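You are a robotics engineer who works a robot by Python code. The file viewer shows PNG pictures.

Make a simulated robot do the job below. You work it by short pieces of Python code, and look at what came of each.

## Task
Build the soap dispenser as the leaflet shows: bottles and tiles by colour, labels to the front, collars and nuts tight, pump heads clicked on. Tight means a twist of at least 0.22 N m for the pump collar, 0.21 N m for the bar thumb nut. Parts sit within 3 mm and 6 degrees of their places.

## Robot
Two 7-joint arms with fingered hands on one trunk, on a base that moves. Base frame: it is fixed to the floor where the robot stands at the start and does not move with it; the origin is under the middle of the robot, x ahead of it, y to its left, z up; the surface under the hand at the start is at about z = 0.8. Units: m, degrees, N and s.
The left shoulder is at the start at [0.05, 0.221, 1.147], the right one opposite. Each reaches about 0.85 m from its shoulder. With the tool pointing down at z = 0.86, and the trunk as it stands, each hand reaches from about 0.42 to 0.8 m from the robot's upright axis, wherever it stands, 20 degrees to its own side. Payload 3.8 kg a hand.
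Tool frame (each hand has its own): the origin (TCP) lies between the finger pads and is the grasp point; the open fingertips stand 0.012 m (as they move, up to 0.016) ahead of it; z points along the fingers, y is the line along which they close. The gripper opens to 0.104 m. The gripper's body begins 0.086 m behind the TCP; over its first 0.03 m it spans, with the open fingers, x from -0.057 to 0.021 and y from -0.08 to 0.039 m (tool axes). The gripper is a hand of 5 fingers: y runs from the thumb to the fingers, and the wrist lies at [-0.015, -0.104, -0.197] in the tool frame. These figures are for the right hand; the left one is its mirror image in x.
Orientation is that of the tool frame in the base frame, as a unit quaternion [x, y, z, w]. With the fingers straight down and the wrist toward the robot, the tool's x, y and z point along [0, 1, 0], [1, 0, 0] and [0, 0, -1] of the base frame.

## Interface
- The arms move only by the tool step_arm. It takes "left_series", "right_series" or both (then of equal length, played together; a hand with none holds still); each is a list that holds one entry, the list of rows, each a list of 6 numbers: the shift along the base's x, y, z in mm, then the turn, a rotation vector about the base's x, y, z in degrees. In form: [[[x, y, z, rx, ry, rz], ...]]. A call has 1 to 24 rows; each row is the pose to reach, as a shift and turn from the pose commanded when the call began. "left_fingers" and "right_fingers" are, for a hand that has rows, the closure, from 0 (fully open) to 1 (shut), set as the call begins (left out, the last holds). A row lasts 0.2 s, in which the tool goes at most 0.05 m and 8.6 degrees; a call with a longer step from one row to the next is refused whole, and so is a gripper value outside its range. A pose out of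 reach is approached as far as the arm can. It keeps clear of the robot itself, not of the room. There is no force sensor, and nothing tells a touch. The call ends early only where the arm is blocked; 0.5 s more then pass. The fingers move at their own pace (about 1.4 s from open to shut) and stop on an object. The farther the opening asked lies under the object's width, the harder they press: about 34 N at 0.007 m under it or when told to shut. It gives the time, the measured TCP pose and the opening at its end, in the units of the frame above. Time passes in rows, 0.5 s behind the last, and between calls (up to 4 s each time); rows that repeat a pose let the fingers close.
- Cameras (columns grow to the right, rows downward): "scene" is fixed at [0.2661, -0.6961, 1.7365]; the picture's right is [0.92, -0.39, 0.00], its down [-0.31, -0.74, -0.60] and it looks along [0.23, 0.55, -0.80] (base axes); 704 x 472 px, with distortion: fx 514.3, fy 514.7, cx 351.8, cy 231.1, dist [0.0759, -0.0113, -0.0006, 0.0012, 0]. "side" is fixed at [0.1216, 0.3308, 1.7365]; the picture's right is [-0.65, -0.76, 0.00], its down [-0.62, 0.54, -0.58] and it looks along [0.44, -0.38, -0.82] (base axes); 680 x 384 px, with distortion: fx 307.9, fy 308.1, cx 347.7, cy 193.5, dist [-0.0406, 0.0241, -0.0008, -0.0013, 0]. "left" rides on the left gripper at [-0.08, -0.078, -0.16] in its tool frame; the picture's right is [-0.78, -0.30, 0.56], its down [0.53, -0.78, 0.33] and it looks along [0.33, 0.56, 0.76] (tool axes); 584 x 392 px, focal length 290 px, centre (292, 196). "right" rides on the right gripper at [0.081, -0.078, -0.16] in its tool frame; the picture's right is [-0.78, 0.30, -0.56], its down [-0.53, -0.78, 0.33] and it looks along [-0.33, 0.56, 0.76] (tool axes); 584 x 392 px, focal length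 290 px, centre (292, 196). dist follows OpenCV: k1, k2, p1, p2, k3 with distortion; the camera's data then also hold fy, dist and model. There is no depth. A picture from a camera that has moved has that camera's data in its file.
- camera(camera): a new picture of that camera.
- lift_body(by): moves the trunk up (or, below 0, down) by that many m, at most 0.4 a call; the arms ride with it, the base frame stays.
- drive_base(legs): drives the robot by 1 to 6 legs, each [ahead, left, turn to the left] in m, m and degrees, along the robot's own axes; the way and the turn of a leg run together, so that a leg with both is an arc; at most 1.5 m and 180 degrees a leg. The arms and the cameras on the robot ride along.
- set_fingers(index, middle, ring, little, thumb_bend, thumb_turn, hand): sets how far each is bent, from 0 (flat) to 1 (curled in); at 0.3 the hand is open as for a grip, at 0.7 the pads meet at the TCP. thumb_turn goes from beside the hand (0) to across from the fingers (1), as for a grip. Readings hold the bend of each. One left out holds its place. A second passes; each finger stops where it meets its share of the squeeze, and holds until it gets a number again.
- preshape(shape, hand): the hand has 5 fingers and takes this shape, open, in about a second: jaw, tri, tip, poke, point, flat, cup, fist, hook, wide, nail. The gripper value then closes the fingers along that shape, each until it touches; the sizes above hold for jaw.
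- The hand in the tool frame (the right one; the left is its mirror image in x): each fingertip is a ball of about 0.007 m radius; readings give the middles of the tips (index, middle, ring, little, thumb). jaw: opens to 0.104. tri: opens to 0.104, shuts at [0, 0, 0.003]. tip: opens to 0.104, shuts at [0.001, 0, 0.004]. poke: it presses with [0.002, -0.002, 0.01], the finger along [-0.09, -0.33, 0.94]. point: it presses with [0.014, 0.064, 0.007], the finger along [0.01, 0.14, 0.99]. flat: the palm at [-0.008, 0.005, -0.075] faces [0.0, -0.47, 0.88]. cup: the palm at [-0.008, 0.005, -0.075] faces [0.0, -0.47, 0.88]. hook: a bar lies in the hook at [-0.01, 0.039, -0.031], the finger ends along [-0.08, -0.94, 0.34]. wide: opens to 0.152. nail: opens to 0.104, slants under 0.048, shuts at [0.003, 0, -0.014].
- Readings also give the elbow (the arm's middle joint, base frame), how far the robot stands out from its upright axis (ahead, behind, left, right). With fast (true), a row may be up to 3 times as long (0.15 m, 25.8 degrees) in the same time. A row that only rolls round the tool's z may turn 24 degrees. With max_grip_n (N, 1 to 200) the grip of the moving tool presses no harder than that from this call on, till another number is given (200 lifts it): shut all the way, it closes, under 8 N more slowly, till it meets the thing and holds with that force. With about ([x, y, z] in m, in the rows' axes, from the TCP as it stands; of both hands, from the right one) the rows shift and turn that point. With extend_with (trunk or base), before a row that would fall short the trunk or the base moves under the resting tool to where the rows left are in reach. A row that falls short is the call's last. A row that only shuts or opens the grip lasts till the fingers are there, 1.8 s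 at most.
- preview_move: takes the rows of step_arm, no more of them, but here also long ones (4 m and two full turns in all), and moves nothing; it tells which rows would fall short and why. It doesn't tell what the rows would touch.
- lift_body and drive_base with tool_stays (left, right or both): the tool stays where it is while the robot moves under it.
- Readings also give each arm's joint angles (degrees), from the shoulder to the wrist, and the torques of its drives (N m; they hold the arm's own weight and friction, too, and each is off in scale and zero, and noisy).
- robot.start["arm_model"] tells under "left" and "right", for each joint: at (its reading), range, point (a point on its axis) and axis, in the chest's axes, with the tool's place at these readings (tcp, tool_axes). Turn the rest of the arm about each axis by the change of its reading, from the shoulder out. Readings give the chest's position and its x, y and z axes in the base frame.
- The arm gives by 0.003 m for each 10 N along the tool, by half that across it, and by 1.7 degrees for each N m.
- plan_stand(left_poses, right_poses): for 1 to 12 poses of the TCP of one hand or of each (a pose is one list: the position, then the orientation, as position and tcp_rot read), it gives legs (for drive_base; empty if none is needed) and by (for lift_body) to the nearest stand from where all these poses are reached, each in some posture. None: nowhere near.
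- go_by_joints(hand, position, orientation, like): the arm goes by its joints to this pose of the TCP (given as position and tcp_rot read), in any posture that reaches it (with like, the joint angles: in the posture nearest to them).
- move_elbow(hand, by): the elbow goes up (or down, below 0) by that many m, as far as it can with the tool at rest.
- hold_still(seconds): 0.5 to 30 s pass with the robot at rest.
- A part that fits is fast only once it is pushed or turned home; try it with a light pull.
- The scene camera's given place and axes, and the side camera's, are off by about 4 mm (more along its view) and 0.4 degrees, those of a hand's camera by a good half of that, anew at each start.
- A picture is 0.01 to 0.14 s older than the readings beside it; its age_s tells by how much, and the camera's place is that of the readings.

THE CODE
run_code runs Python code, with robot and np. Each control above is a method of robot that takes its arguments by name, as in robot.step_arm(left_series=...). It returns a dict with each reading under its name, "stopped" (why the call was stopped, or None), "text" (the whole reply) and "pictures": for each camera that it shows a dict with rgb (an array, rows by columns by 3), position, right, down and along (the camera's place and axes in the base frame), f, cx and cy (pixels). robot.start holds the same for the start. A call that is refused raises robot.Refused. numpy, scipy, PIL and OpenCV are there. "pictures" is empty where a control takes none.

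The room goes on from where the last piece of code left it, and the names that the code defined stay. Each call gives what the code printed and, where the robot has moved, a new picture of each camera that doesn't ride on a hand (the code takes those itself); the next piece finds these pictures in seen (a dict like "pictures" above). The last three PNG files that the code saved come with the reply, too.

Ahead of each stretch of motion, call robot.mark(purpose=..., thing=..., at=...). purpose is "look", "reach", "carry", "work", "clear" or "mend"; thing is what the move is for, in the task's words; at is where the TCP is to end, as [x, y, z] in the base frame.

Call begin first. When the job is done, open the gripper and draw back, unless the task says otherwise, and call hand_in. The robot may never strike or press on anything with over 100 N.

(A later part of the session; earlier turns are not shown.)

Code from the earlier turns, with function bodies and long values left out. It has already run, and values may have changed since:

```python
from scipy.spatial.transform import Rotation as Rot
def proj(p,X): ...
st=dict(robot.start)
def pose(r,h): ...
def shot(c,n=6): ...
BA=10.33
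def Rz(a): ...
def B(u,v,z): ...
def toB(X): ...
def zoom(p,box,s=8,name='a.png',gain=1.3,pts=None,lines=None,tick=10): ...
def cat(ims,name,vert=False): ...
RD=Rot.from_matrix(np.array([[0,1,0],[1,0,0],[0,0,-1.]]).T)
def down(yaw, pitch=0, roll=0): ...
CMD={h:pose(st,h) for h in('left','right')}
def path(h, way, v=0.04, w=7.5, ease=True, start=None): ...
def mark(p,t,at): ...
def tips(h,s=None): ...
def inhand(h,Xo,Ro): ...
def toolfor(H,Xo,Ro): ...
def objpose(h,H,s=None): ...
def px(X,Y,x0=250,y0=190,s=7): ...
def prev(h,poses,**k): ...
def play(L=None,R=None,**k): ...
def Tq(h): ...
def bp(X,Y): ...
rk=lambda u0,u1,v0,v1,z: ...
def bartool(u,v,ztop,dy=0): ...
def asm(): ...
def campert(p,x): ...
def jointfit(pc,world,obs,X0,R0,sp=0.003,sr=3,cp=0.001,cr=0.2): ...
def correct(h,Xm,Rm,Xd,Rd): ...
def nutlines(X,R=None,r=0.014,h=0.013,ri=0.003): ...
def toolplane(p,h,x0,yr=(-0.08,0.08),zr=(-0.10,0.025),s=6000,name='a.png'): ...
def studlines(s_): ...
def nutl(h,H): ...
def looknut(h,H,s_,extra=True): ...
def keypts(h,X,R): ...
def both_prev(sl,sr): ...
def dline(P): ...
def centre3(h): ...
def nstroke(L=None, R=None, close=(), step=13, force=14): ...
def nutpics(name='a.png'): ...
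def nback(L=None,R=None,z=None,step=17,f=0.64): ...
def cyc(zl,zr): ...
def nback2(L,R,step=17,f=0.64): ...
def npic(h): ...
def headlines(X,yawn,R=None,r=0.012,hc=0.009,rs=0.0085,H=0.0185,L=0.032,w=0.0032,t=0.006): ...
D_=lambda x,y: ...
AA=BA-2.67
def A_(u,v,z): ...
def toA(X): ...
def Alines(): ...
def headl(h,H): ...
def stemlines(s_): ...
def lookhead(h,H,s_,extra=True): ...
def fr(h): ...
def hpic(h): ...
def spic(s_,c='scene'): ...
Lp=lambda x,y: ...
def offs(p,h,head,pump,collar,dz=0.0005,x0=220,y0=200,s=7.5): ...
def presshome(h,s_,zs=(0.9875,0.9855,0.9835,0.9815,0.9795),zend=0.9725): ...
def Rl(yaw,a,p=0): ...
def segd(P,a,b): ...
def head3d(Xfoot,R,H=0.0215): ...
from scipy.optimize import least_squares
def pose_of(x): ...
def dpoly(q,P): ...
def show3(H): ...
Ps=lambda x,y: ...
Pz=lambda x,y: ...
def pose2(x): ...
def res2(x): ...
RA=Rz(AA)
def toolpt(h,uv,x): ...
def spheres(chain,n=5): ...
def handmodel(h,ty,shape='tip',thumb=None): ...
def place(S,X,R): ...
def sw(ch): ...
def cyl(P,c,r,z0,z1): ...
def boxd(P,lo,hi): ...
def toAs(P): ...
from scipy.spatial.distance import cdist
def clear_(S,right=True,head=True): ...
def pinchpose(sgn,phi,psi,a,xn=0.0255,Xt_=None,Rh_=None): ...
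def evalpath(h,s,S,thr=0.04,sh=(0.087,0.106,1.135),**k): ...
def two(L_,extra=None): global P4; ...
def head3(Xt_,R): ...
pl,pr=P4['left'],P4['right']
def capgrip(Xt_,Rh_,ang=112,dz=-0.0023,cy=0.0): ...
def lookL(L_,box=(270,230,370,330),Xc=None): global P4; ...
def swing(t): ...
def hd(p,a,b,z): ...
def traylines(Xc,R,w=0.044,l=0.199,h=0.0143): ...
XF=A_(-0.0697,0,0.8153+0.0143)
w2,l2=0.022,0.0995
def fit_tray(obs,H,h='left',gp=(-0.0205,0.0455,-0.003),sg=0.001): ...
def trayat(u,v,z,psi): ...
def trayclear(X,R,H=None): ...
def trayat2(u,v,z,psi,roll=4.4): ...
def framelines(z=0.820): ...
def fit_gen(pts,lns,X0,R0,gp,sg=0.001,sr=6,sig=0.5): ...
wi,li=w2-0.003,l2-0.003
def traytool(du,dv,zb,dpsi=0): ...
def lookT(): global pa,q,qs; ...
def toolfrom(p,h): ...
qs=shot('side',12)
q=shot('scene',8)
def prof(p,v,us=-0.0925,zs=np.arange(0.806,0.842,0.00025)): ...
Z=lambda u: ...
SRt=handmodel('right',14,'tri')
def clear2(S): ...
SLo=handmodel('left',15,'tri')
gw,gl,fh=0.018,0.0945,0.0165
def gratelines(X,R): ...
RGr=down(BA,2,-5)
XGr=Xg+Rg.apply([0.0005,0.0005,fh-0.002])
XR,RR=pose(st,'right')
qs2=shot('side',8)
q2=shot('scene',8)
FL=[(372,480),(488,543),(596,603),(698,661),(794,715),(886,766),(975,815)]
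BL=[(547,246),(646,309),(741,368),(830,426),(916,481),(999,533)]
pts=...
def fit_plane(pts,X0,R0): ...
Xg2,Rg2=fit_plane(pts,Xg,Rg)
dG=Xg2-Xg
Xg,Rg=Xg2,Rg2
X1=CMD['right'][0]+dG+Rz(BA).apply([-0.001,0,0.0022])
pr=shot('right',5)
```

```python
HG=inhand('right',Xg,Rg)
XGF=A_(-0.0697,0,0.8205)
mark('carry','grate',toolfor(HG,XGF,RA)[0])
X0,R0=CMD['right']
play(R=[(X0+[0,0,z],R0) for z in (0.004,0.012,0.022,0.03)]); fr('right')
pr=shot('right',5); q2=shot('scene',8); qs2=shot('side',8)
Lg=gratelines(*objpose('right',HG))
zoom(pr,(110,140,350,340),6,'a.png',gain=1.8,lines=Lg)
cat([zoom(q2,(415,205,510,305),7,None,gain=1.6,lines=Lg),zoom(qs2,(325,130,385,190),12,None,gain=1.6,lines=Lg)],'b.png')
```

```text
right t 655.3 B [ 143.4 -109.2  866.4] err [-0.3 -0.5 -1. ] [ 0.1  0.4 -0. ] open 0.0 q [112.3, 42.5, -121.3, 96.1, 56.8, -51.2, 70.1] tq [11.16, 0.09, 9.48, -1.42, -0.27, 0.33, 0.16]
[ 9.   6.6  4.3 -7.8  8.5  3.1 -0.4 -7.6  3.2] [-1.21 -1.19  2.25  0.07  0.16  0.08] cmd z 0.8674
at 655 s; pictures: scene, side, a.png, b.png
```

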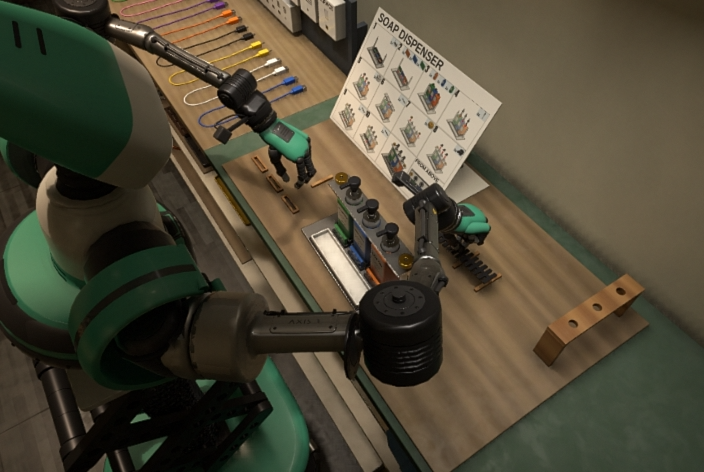

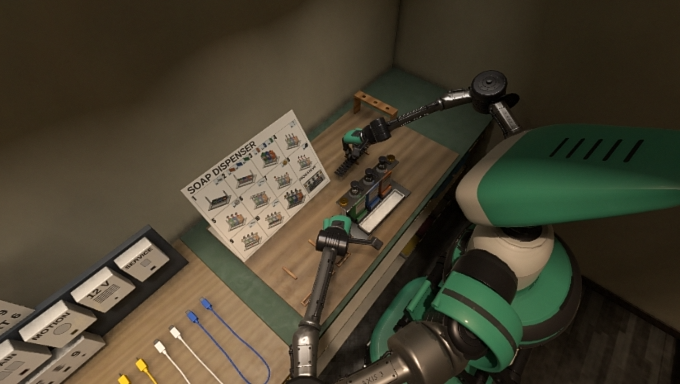

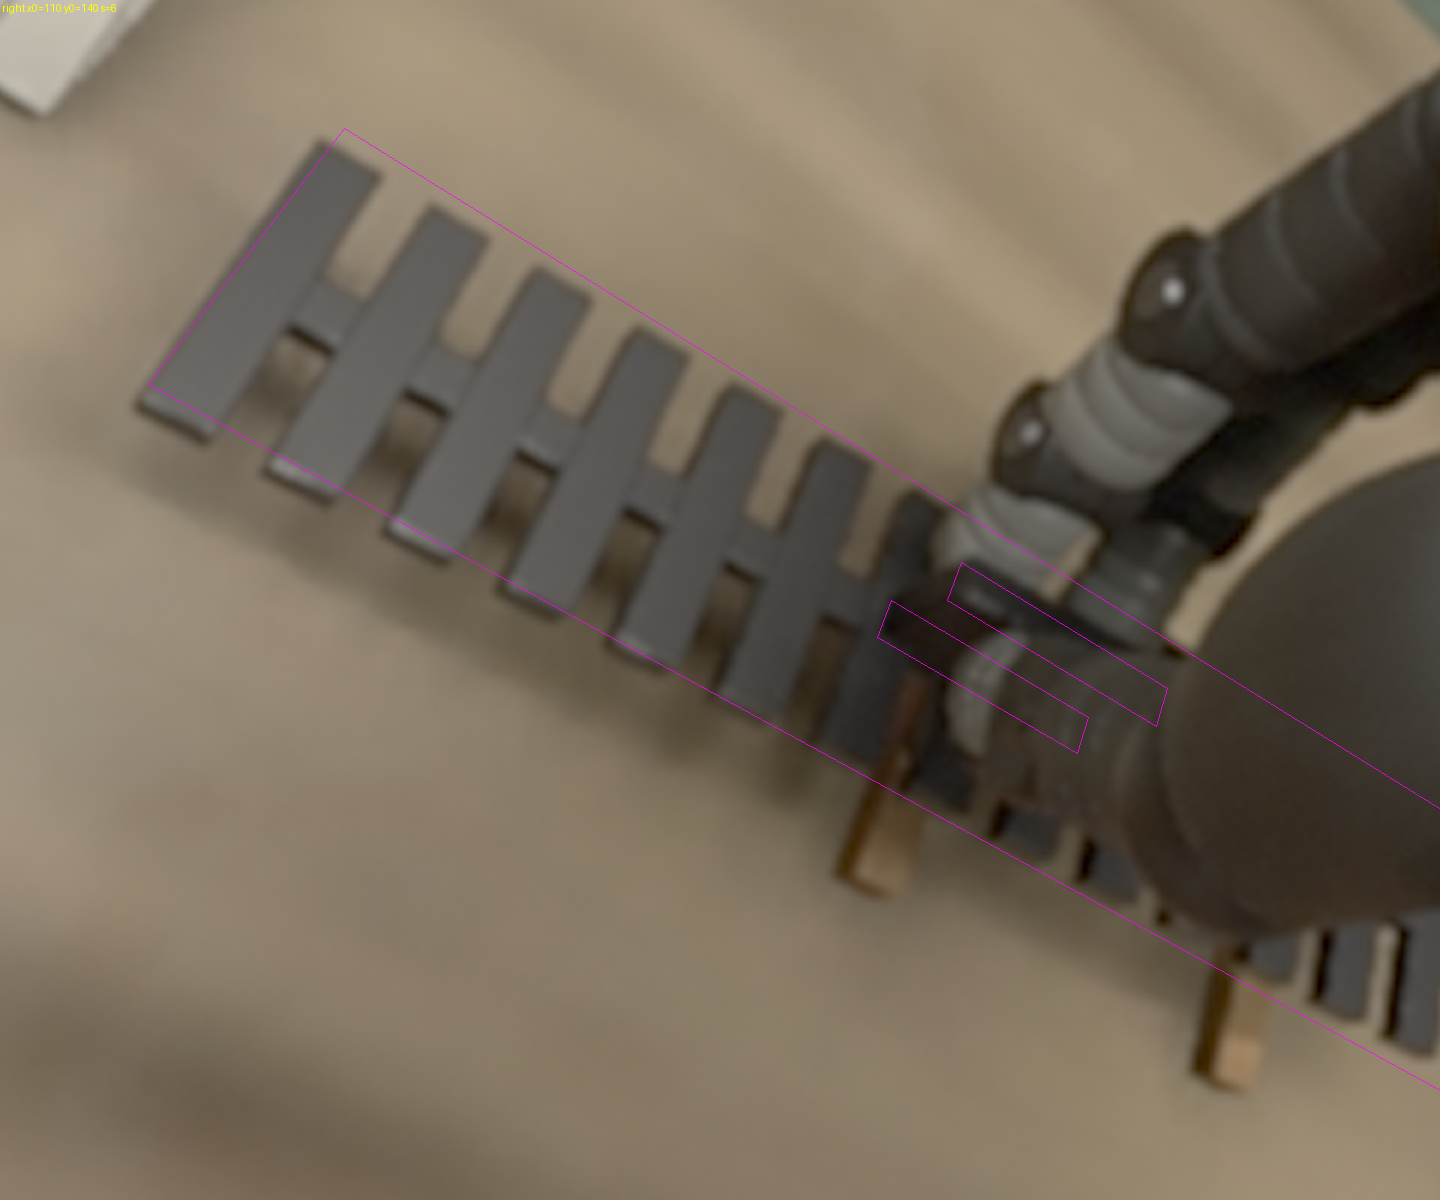

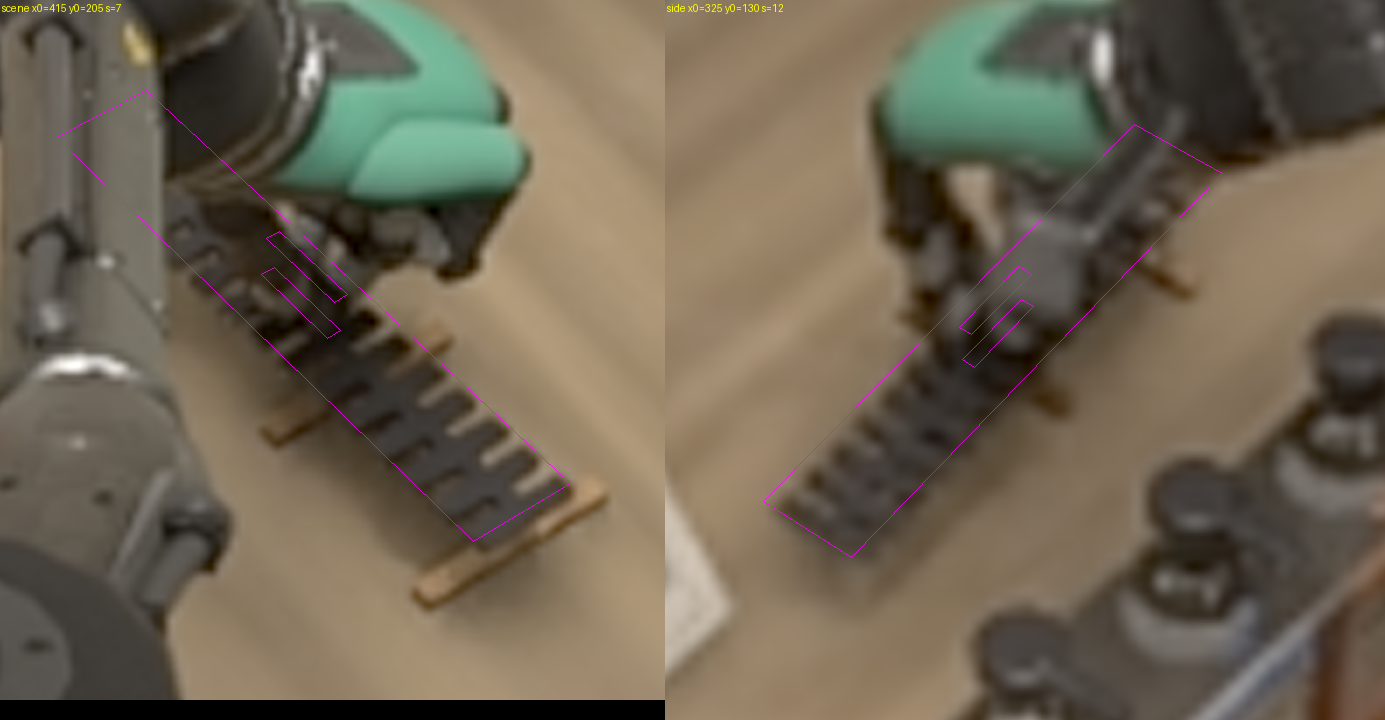

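```python
FL=[(137,400),(266,463),(386,525),(502,583),(610,640),(718,692)]; BL=[(321,141),(433,204),(538,265),(639,324),(732,382),(823,437),(912,488)]
GP=[([-gw,gl-0.013*k,0],px(*u,110,140,6)) for k,u in enumerate(FL)]+[([gw,gl-0.013*k,0],px(*u,110,140,6)) for k,u in enumerate(BL)]
GP+=[([-gw,-gl,0],px(1430,1052,110,140,6)),([-gw,gl-0.013*14,0],px(1386,1030,110,140,6)),([-gw,gl-0.013*13,0],px(1316,995,110,140,6))]
Xo,Ro=fit_gen([(pr,l,u) for l,u in GP],[],*objpose('right',HG),np.array([0,0,0.013]),sg=0.001)
HG=inhand('right',Xo,Ro); print(HG[0],np.degrees((RD*HG[1]).as_rotvec()))
def gratetool(u,v,z,psi=0,tilt=0): return toolfor(HG,A_(u,v,z),Rz(AA+psi)*Rot.from_euler('y',-tilt,degrees=True))
Xf,Rf=gratetool(-0.0697,0,0.8205); print('final tool',toA(Xf),'z axis',RA.inv().apply(Rf.apply([0,0,1])))
SRc=handmodel('right',8,'tri')
way=[gratetool(0.115,-0.085,0.95,2),gratetool(0.07,-0.05,1.012,2),gratetool(-0.055,0.02,1.015,2),gratetool(-0.086,0.032,0.97,2),gratetool(-0.084,0.024,0.89,1),gratetool(-0.0735,0.002,0.846)]
s=path('right',way,v=0.036)
SLp=place(SLo,*pose(st,'left'))
def grclear(X,R):
    Xc,Rc=X+R.apply(HG[0]),R*HG[1]
    S=np.c_[Xc+Rc.apply([[a*gw,b*gl,-0.003] for a in (-1,0,1) for b in np.linspace(-1,1,21)]),np.zeros(63)]
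    return min(clear2(S).values())
for X,R in s:
    S=place(SRc,X,R); d=clear2(S); d['left']=(cdist(S[:,:3],SLp[:,:3])-S[:,3:]-SLp[None,:,3]).min()
    print((toA(X)*1000).round(),'grate %.0f'%(1000*grclear(X,R)),'wr %.3f'%np.linalg.norm(keypts('right',X,R)[1]-[0.168,-0.329,1.135]),{k:round(v*1000) for k,v in d.items() if v<0.04})
prev('right',s+[(Xf,Rf)])
```

```text
fit [ 3.7 -0.6 -8.2] [ 6.4 -2.2  4.2] res [ 1.2  1.6  1.1  1.9  1.1  1.6  0.5  1.4  0.1  0.7 -1.4  0.4  0.4 -2.2
  0.1 -1.6 -0.1 -1.3 -0.7 -1.2 -0.8 -1.6 -1.5 -1.9 -2.5 -2.1 -1.   0.3
  1.   1.3  2.5  2. ]
[0.0014 0.003  0.0247] [5.9428 0.3395 3.9735]
final tool [-0.0729  0.0013  0.8452] z axis [ 0.0023 -0.1037 -0.9946]
[147. -94. 885.] grate 97 wr 0.448 {}
[135. -90. 916.] grate 87 wr 0.435 {}
[122. -87. 948.] grate 77 wr 0.425 {}
[109. -82. 978.] grate 68 wr 0.417 {}
[  91.  -68. 1003.] grate 62 wr 0.405 {}
[  73.  -54. 1028.] grate 46 wr 0.397 {}
[  47.  -38. 1037.] grate 29 wr 0.380 {}
[  18.  -21. 1038.] grate 22 wr 0.360 {}
[ -12.   -5. 1039.] grate 23 wr 0.342 {'heads': 39}
[ -42.   12. 1039.] grate 24 wr 0.326 {}
[ -67.   24. 1028.] grate 15 wr 0.311 {'heads': 35}
[ -85.   32. 1000.] grate 28 wr 0.295 {'heads': 31}
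[-89.  31. 968.] grate 39 wr 0.288 {'heads': 22}
[-88.  27. 934.] grate 38 wr 0.285 {'bar': 28, 'collar': 36, 'heads': 20}
[-84.  19. 902.] grate 36 wr 0.285 {'bar': 17, 'collar': 30, 'heads': 14}
[-79.   8. 880.] grate 21 wr 0.287 {'bar': 11, 'collar': 24, 'heads': 11, 'tiles': 32}
[-77.   3. 871.] grate 18 wr 0.288 {'bar': 9, 'collar': 22, 'heads': 14, 'tiles': 23}
every row is in reach
at 655 s; pictures: scene, side
```

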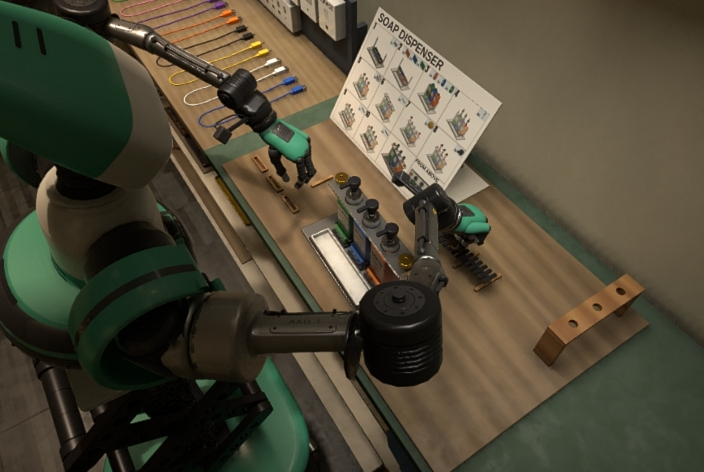

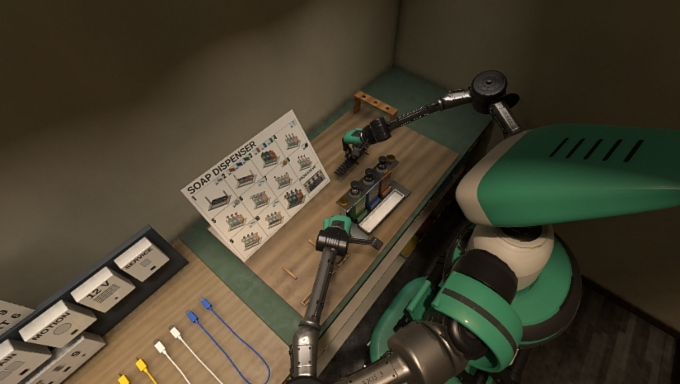

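```python
GP=GP[:13]+[([-gw,gl-0.013*k,0],px(*u,110,140,6)) for k,u in ((13,(1386,1030)),(12,(1316,995)),(9,(1081,876)),(8,(996,833)))]
HG=inhand('right',Xg+[0,0,0.029],Rg)
Xo,Ro=fit_gen([(pr,l,u) for l,u in GP],[],*objpose('right',HG),np.array([0,0,0.013]),sg=0.001)
HG=inhand('right',Xo,Ro); print(HG[0],np.degrees((RD*HG[1]).as_rotvec()))
zoom(pr,(110,140,380,340),5.5,'a.png',gain=1.8,lines=gratelines(Xo,Ro))
Xf,Rf=gratetool(-0.0697,0,0.8205); print('final tool',toA(Xf),'z axis',RA.inv().apply(Rf.apply([0,0,1])))
way=[gratetool(0.115,-0.085,0.955,2),gratetool(0.07,-0.05,1.018,2),gratetool(-0.066,0.024,1.02,2),gratetool(-0.09,0.034,0.97,2),gratetool(-0.087,0.024,0.89,1),gratetool(-0.075,0.002,0.848)]
s=path('right',way,v=0.036)
for X,R in s:
    S=place(SRc,X,R); d=clear2(S); d['left']=(cdist(S[:,:3],SLp[:,:3])-S[:,3:]-SLp[None,:,3]).min()
    print((toA(X)*1000).round(),'grate %.0f'%(1000*grclear(X,R)),'wr %.3f'%np.linalg.norm(keypts('right',X,R)[1]-[0.168,-0.329,1.135]),{k:round(v*1000) for k,v in d.items() if v<0.04})
print({k:round(v*1000,1) for k,v in clear2(place(SRc,Xf,Rf)).items()})
prev('right',s+[(Xf,Rf)])
```

```text
fit [ 1.4  0.8 -3.3] [1.3 1.2 2.3] res [ 0.5  0.2  0.3  0.5  0.5  0.4  0.2  0.4  0.4  0.1 -0.4  0.2  0.3 -0.4
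 -0.2 -0.2 -0.3 -0.2 -0.6 -0.3 -0.3 -0.8 -0.4 -1.1 -0.8 -1.1  0.5  0.7
  0.2  0.5  0.2  0.5  0.2  0.5]
[0.0011 0.0014 0.0199] [0.7997 3.7391 2.1802]
final tool [-0.0724 -0.0008  0.8403] z axis [ 0.0649 -0.0152 -0.9978]
[147. -94. 885.] grate 98 wr 0.445 {}
[135. -91. 917.] grate 87 wr 0.428 {}
[122. -88. 950.] grate 76 wr 0.414 {}
[108. -83. 980.] grate 69 wr 0.401 {}
[  90.  -68. 1006.] grate 60 wr 0.388 {}
[  72.  -54. 1032.] grate 47 wr 0.379 {}
[  44.  -38. 1038.] grate 31 wr 0.359 {}
[  13.  -21. 1039.] grate 28 wr 0.337 {}
[ -17.   -5. 1039.] grate 28 wr 0.317 {}
[ -48.   12. 1039.] grate 29 wr 0.300 {}
[ -73.   25. 1030.] grate 25 wr 0.285 {}
[-88.  31. 999.] grate 31 wr 0.270 {'heads': 32}
[-92.  30. 966.] grate 44 wr 0.262 {'heads': 25}
[-91.  26. 932.] grate 42 wr 0.260 {'bar': 32, 'collar': 39, 'heads': 22}
[-87.  18. 899.] grate 39 wr 0.262 {'bar': 21, 'collar': 33, 'heads': 18}
[-80.   6. 877.] grate 24 wr 0.265 {'bar': 15, 'collar': 28, 'heads': 18, 'tiles': 32}
[-78.   1. 868.] grate 19 wr 0.267 {'bar': 12, 'collar': 27, 'heads': 20, 'tiles': 23}
{'bar': np.float64(6.7), 'collar': np.float64(23.7), 'nut': np.float64(70.4), 'heads': np.float64(33.5), 'tiles': np.float64(3.2)}
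every row is in reach
at 655 s; pictures: scene, side, a.png
```

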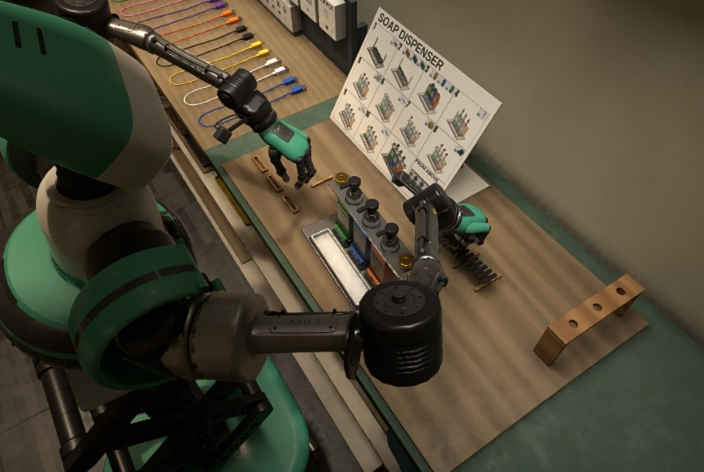

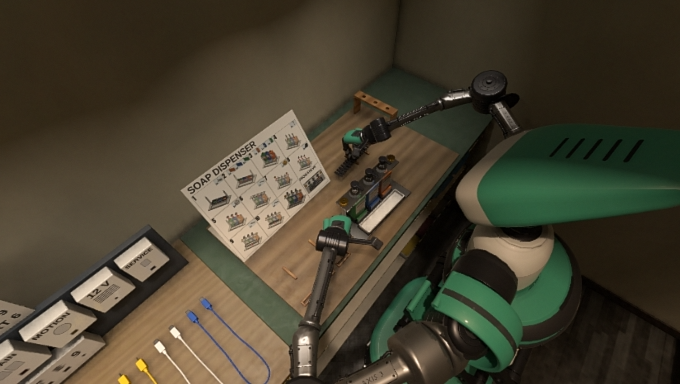

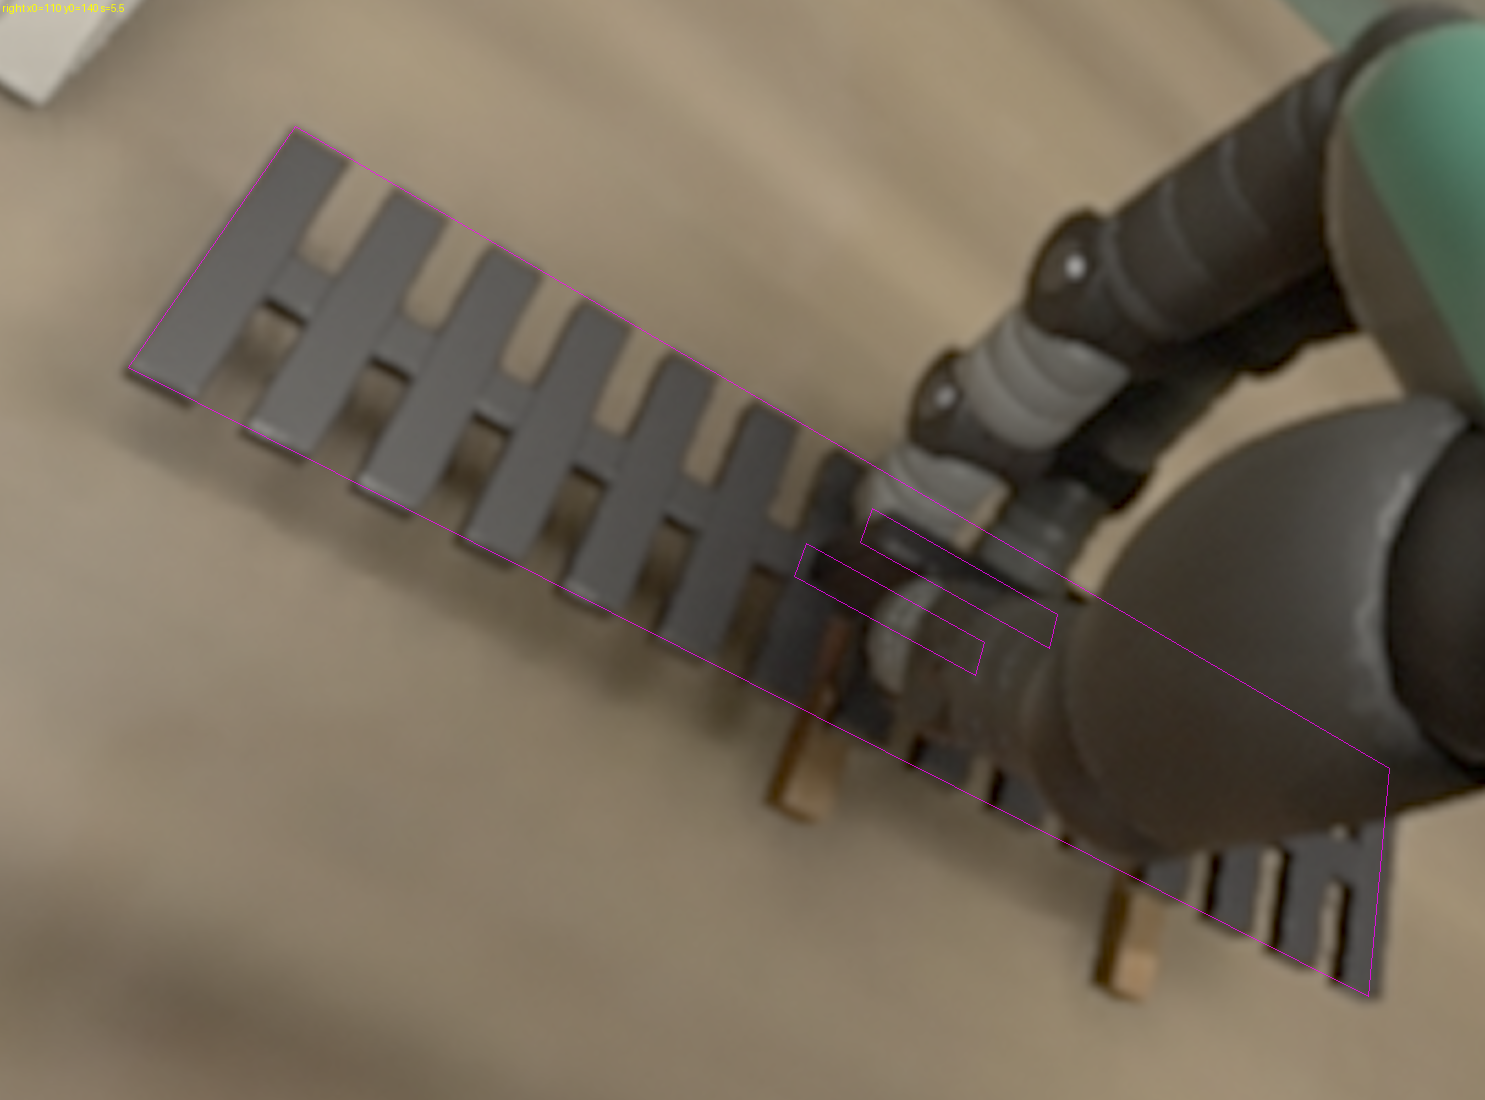

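```python
way=[gratetool(0.115,-0.085,0.955,2),gratetool(0.07,-0.05,1.018,2),gratetool(-0.066,0.028,1.02,2),gratetool(-0.089,0.038,0.97,2),gratetool(-0.085,0.028,0.89,1),gratetool(-0.074,0.002,0.848)]
play(R=path('right',way,v=0.034)); fr('right')
def lookG():
    global pr,pl,q2,qs2
    pr=shot('right',5); pl=shot('left',5); q2=shot('scene',8); qs2=shot('side',8)
    Lg=gratelines(*objpose('right',HG))+traylines(XF,RA)[:2]
    zoom(pr,(110,140,390,350),5.3,'a.png',gain=1.5,lines=Lg)
    uv=proj(pl,np.array([A_(-0.07,0.11,0.83),A_(-0.07,-0.11,0.83)])); c=uv.mean(0); print(uv)
    zoom(pl,(int(c[0])-90,int(c[1])-110,int(c[0])+90,int(c[1])+110),5,'b.png',gain=1.5,lines=Lg)
    cat([zoom(q2,(295,205,395,325),7,None,gain=1.4,lines=Lg),zoom(qs2,(350,175,420,245),12,None,gain=1.4,lines=Lg)],'c.png')
lookG()
```

```text
right t 659.4 B [-84.4  -3.5 866.9] err [-1.8 -3.1 -0.9] [-0.1  0.5  0.3] open 0.0 q [121.3, 35.5, -127.6, 140.3, 44.1, -77.5, 119.6] tq [8.18, 0.53, 7.31, 0.94, -0.33, -0.46, 0.2]
[ 9.   6.6  4.3 -7.8  8.5  3.1 -0.4 -7.6  3.2] [-1.4  -2.74  7.49  0.03  0.41  0.01] cmd z 0.8678
[[359.3826 167.7164]
 [396.9637 -12.4494]]
at 659 s; pictures: scene, side, a.png, b.png, c.png
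```

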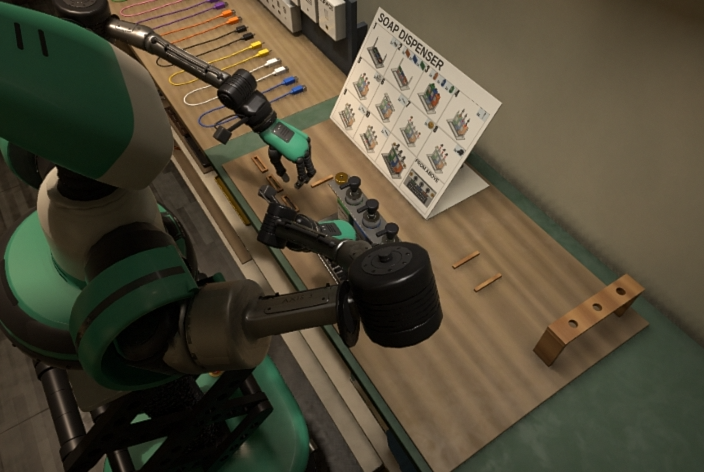

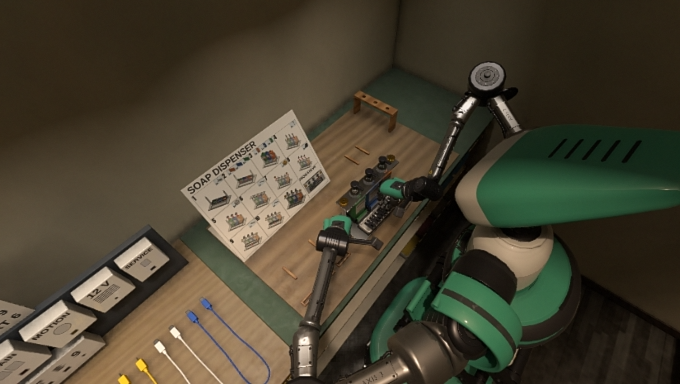

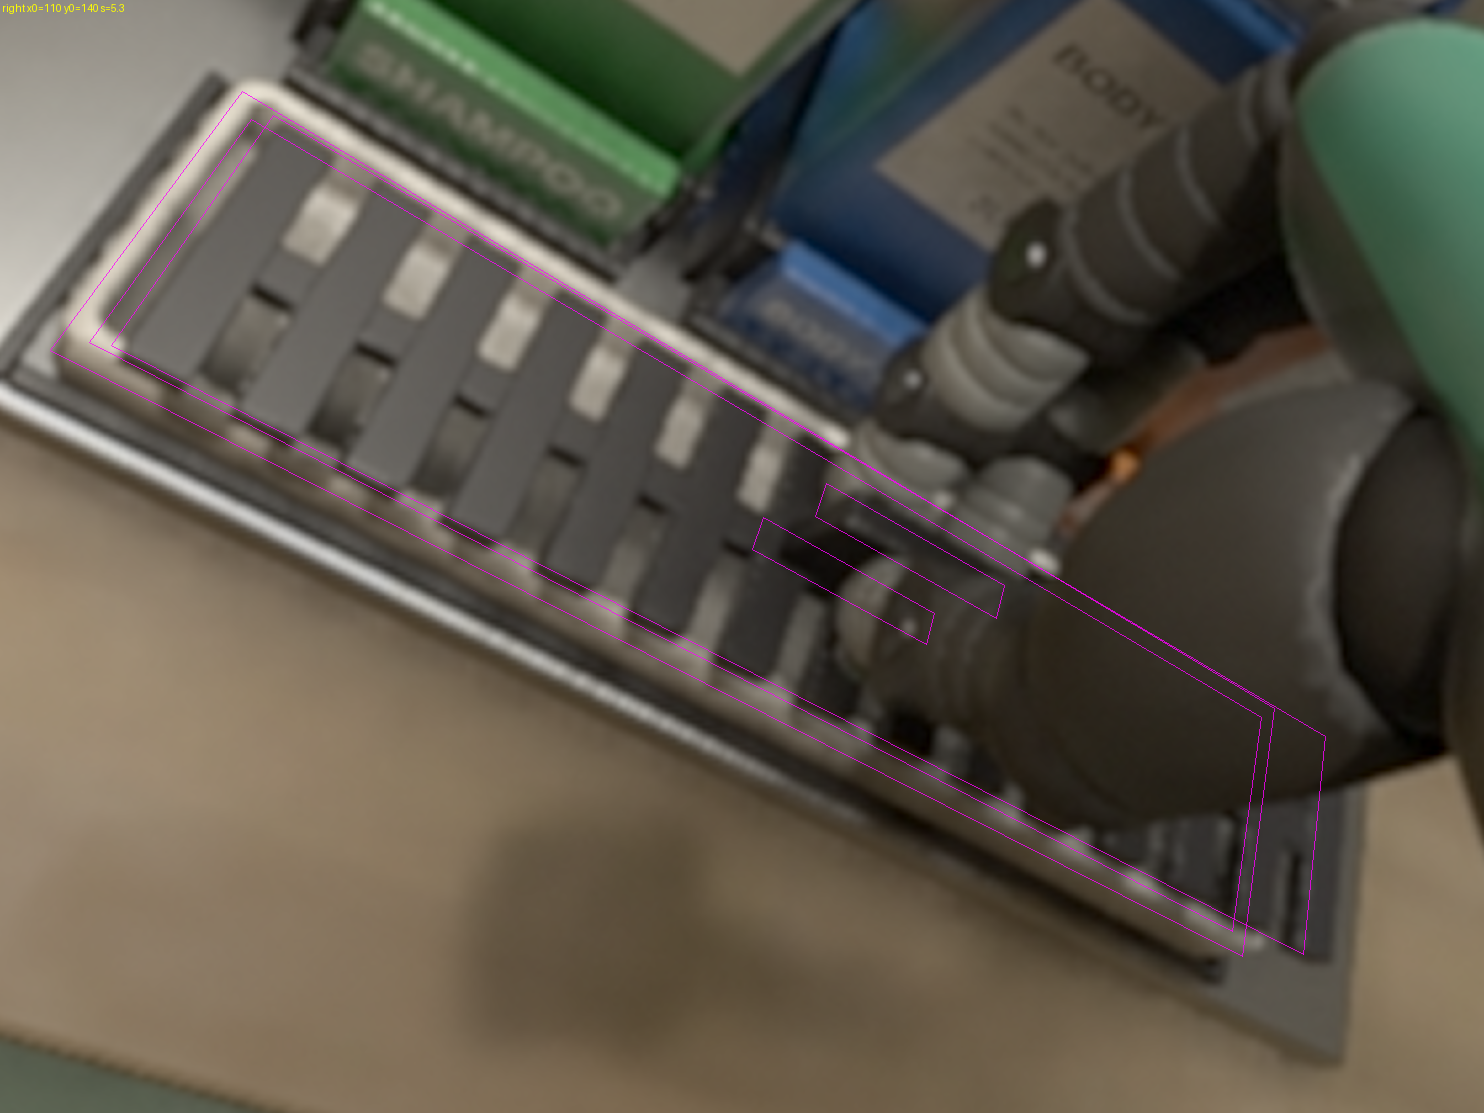

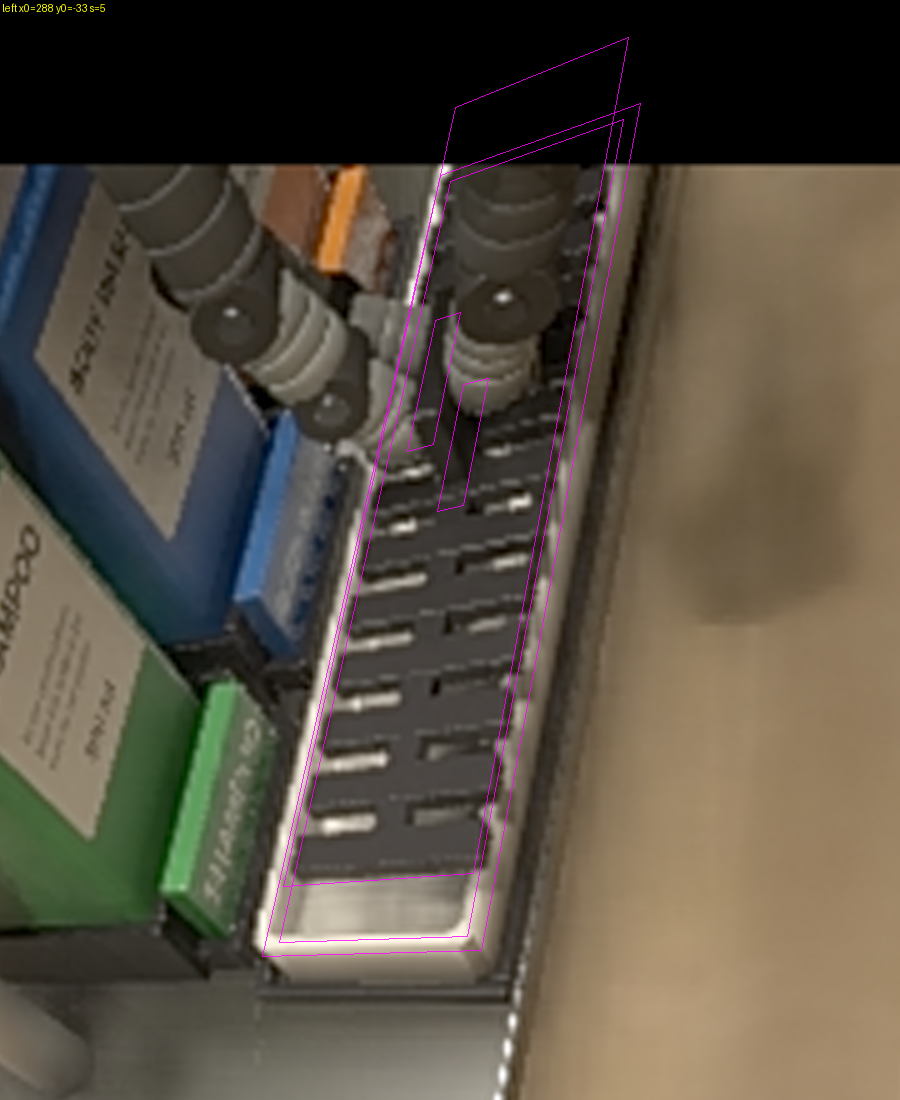

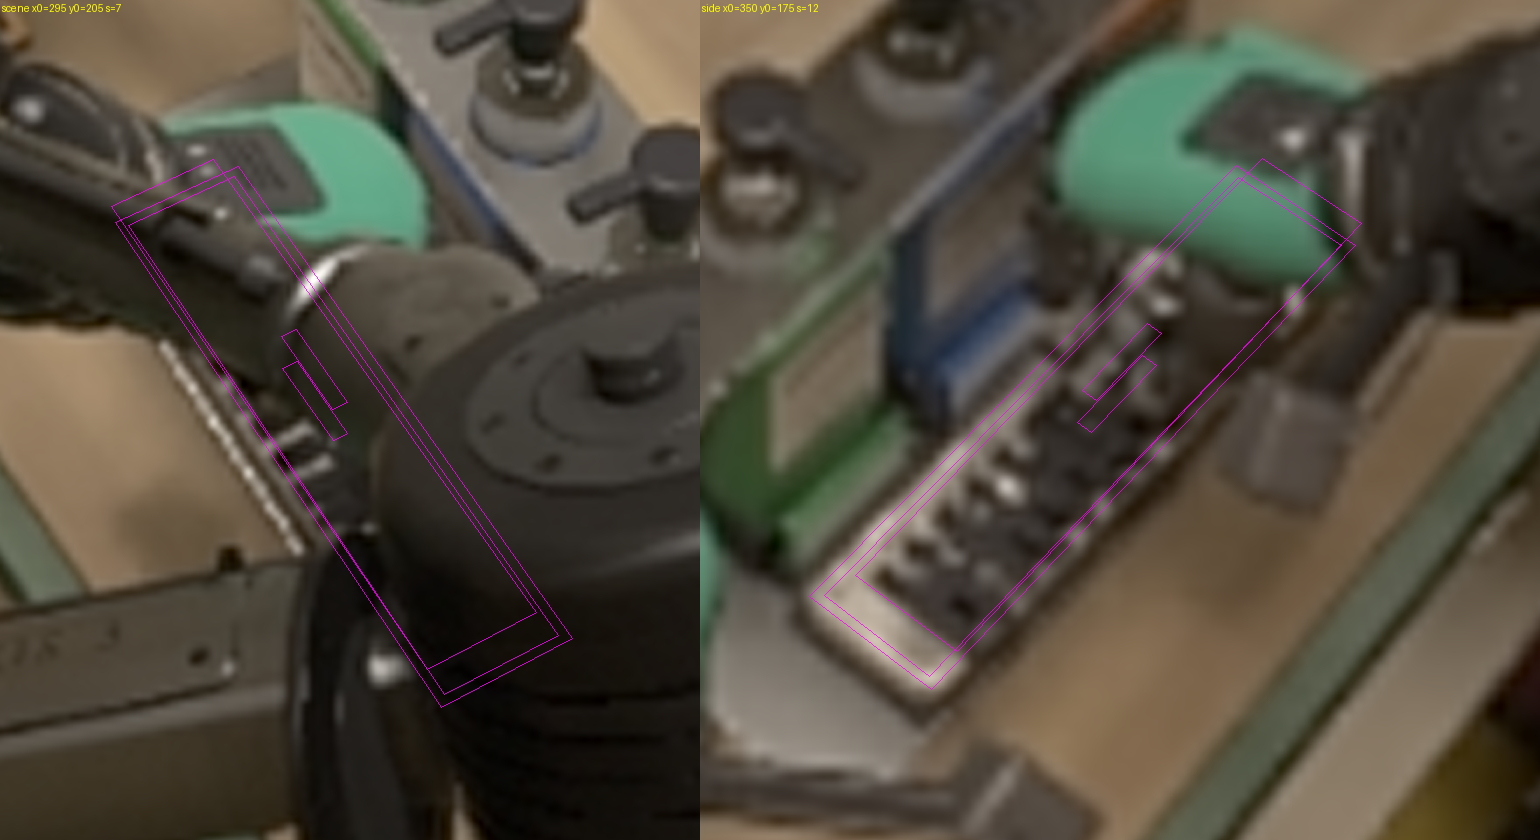

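```python
cat([zoom(pr,(105,145,185,230),10,None,gain=1.5),zoom(pr,(310,275,375,335),12,None,gain=2.0)],'a.png')
cat([zoom(pl,(330,110,405,175),11,None,gain=1.8),zoom(pl,(360,0,430,65),11,None,gain=1.8)],'b.png')
print(toA(pose(st,'right')[0]))
```

```text
[-0.0789 -0.0016  0.8669]
at 659 s; pictures: a.png, b.png
```

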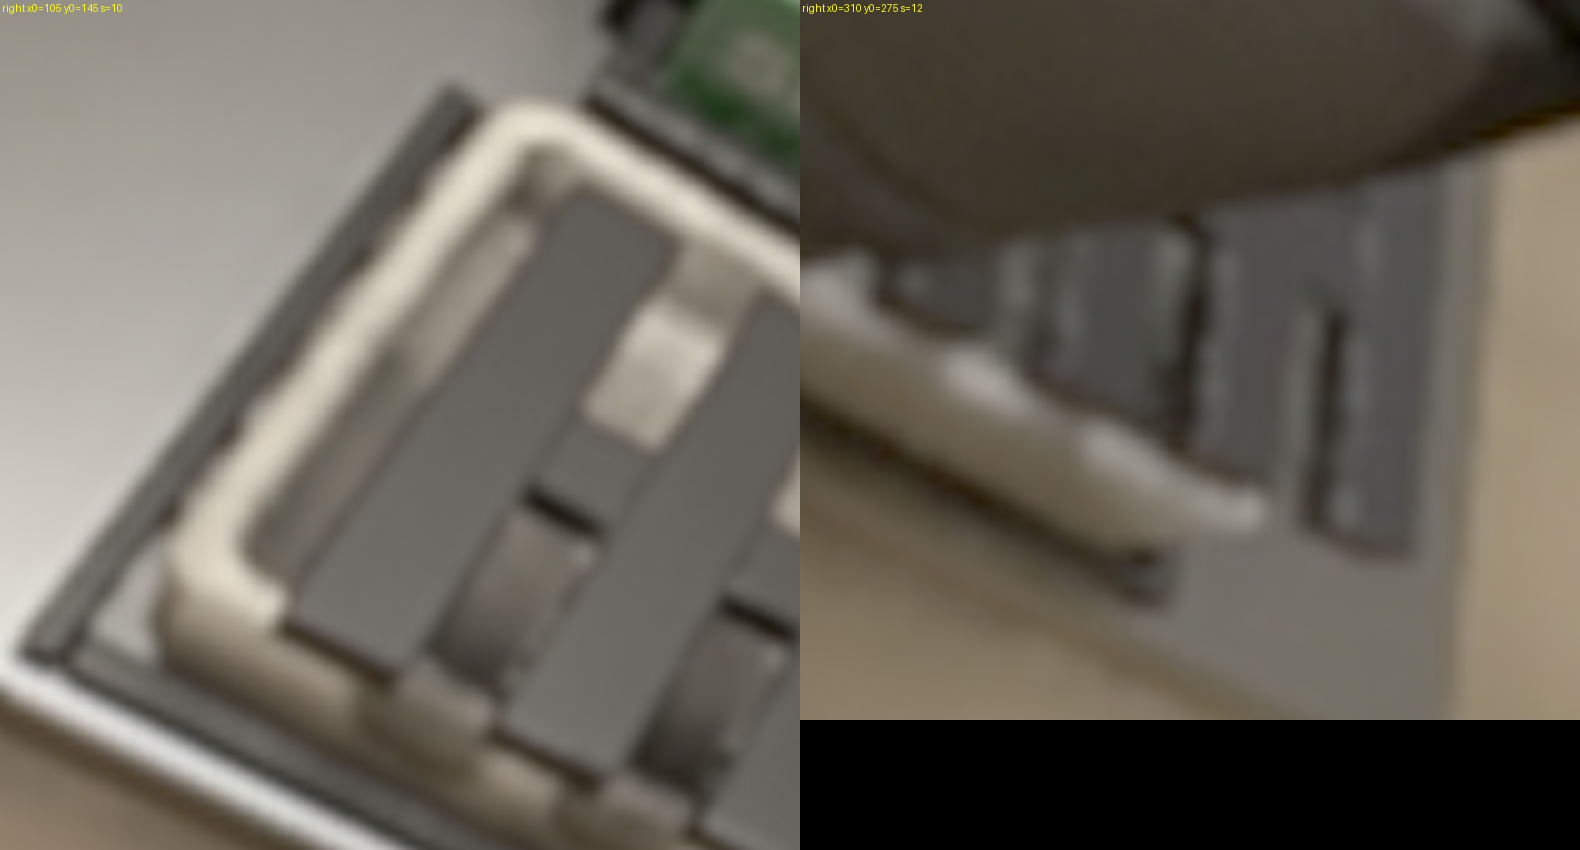

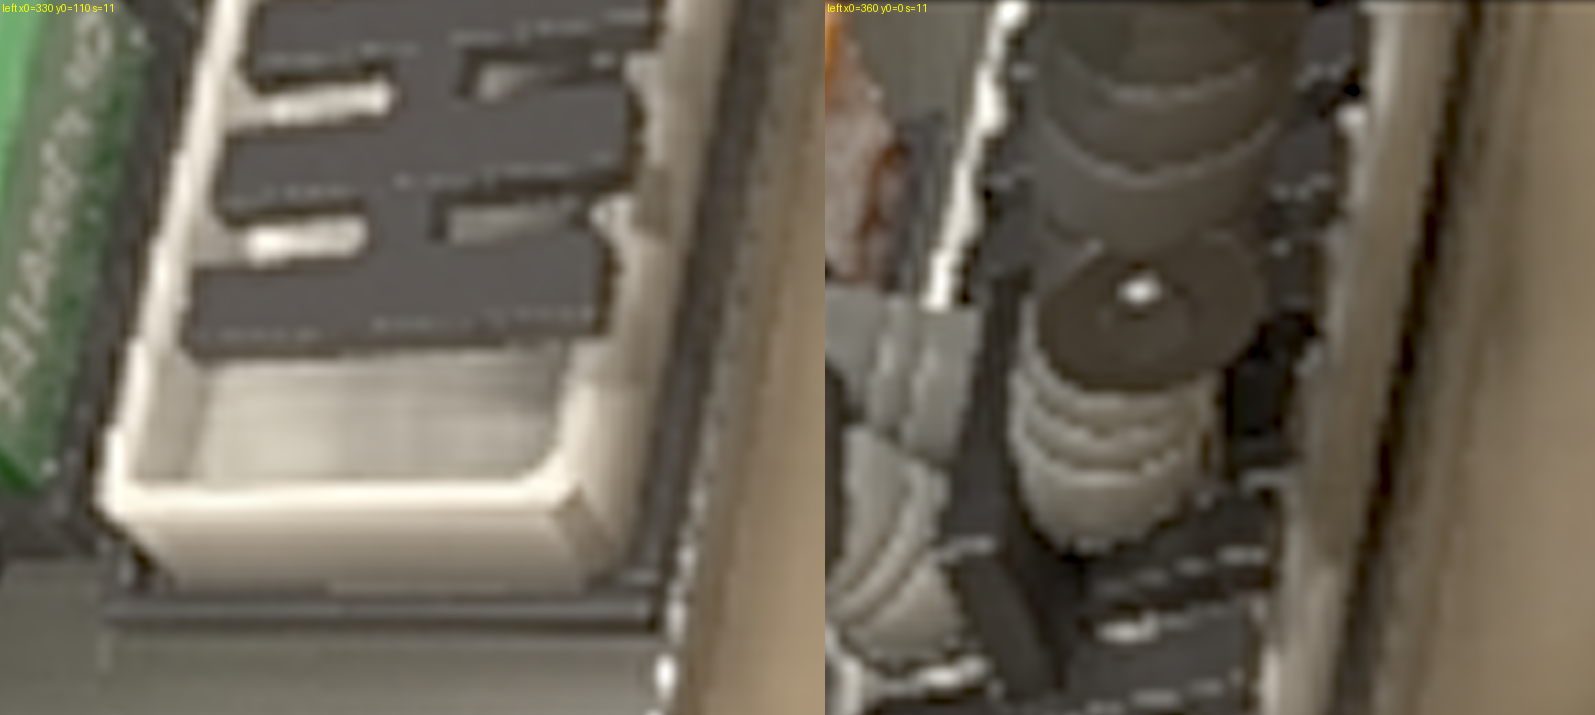

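```python
def shifted(p,dX,dpsi,c):
    # camera as if the tray lay at its nominal place
    R=Rz(-dpsi); o=dict(p); o['position']=c+R.apply(np.array(p['position'])-c-dX)
    for k in ('right','down','along'): o[k]=R.apply(np.array(p[k]))
    return o
def traycam(p,pts,lns=()):
    def res(x):
        R=Rz(x[2])*RA; X=XF+[x[0],x[1],0]; o=[proj(p,X+R.apply(l))-u for l,u in pts]
        for a,b,u in lns:
            A,B_=proj(p,X+R.apply(a)),proj(p,X+R.apply(b)); d=(B_-A)/np.linalg.norm(B_-A); e=u-A; o.append([d[0]*e[1]-d[1]*e[0]])
        return np.concatenate(o)
    s=least_squares(res,np.zeros(3),x_scale=[0.001,0.001,1]); print('tray in cam',RA.inv().apply([s.x[0],s.x[1],0])[:2]*1000,s.x[2],s.fun.round(1)); return shifted(p,np.r_[s.x[:2],0],s.x[2],XF)
prs=traycam(pr,[([wi,li,0],px(543,140,105,145,10)),([-wi,li,0],px(228,567,105,145,10)),([w2,l2,0],px(520,78,105,145,10)),([-w2,l2,0],px(148,572,105,145,10)),([-w2,-l2,0],px(468,533,310,275,12))])
pls=traycam(pl,[([w2,l2,0],px(96,522,330,110,11)),([-w2,l2,0],px(582,505,330,110,11)),([wi,li,0],px(130,483,330,110,11)),([-wi,li,0],px(548,478,330,110,11))],[([w2,-l2,0],[w2,l2,0],px(a,b,360,0,11)) for a,b in ((175,0),(100,300))])
pts=[(prs,[-gw,gl,0],px(282,612,105,145,10)),(prs,[gw,gl,0],px(580,185,105,145,10)),(prs,[-gw,-gl,0],px(610,553,310,275,12)),(pls,[gw,gl,0],px(183,340,330,110,11)),(pls,[-gw,gl,0],px(600,315,330,110,11))]
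pts+=[(prs,l,u) for l,u in GP]
lns=[(pls,[-gw,-gl,0],[-gw,gl,0],px(a,b,360,0,11)) for a,b in ((437,555),(527,70))]
Xo,Ro=fit_gen(pts,lns,*objpose('right',HG),np.array([0,0,0.013]),sg=0.004)
print(toA(Xo),np.degrees((RA.inv()*Ro).as_rotvec()),[(toA(Xo+Ro.apply([a*gw,b*gl,0]))*1000).round(1) for a in (-1,1) for b in (-1,1)])
Lg=gratelines(Xo,Ro)+traylines(XF,RA)[:2]
cat([zoom(prs,(110,140,390,350),3.6,None,gain=1.5,lines=Lg),zoom(pls,(320,0,430,175),4.4,None,gain=1.7,lines=Lg)],'a.png')
```

```text
tray in cam [2.0479 0.4393] -0.3149194354625486 [-0.4  0.8  0.6 -0.6  0.2  1.8  1.2  0.2 -4.8 -1. ]
tray in cam [ 1.5844 -1.2196] -0.23292297336689707 [ 0.4 -0.3 -0.6  0.2  0.6  0.4 -0.2 -0.2 -0.2  0.2]
fit [-2.1 -2.2  1.3] [-0.8  0.1  0.2] res [ 0.2  0.7  0.8  0.  -1.1  0.2 -0.4  0.2 -0.3 -0.4  0.6  0.2  0.2  0.4
  0.3  0.2  0.   0.2  0.1 -0.2 -0.6 -0.1  0.3  0.  -0.3  0.1 -0.5 -0.
 -0.8 -0.3 -0.5 -0.7 -0.6 -1.1 -0.9 -1.2  1.   0.7  0.6  0.4  0.3  0.3
  0.2  0.2  0.3 -0. ]
[-0.0788 -0.0029  0.8484] [-0.8242  0.5406  0.5424] [array([-95.9, -97.6, 850. ]), array([-97.7,  91.4, 847.3]), array([-59.9, -97.3, 849.6]), array([-61.7,  91.7, 846.9])]
at 659 s; pictures: a.png
```

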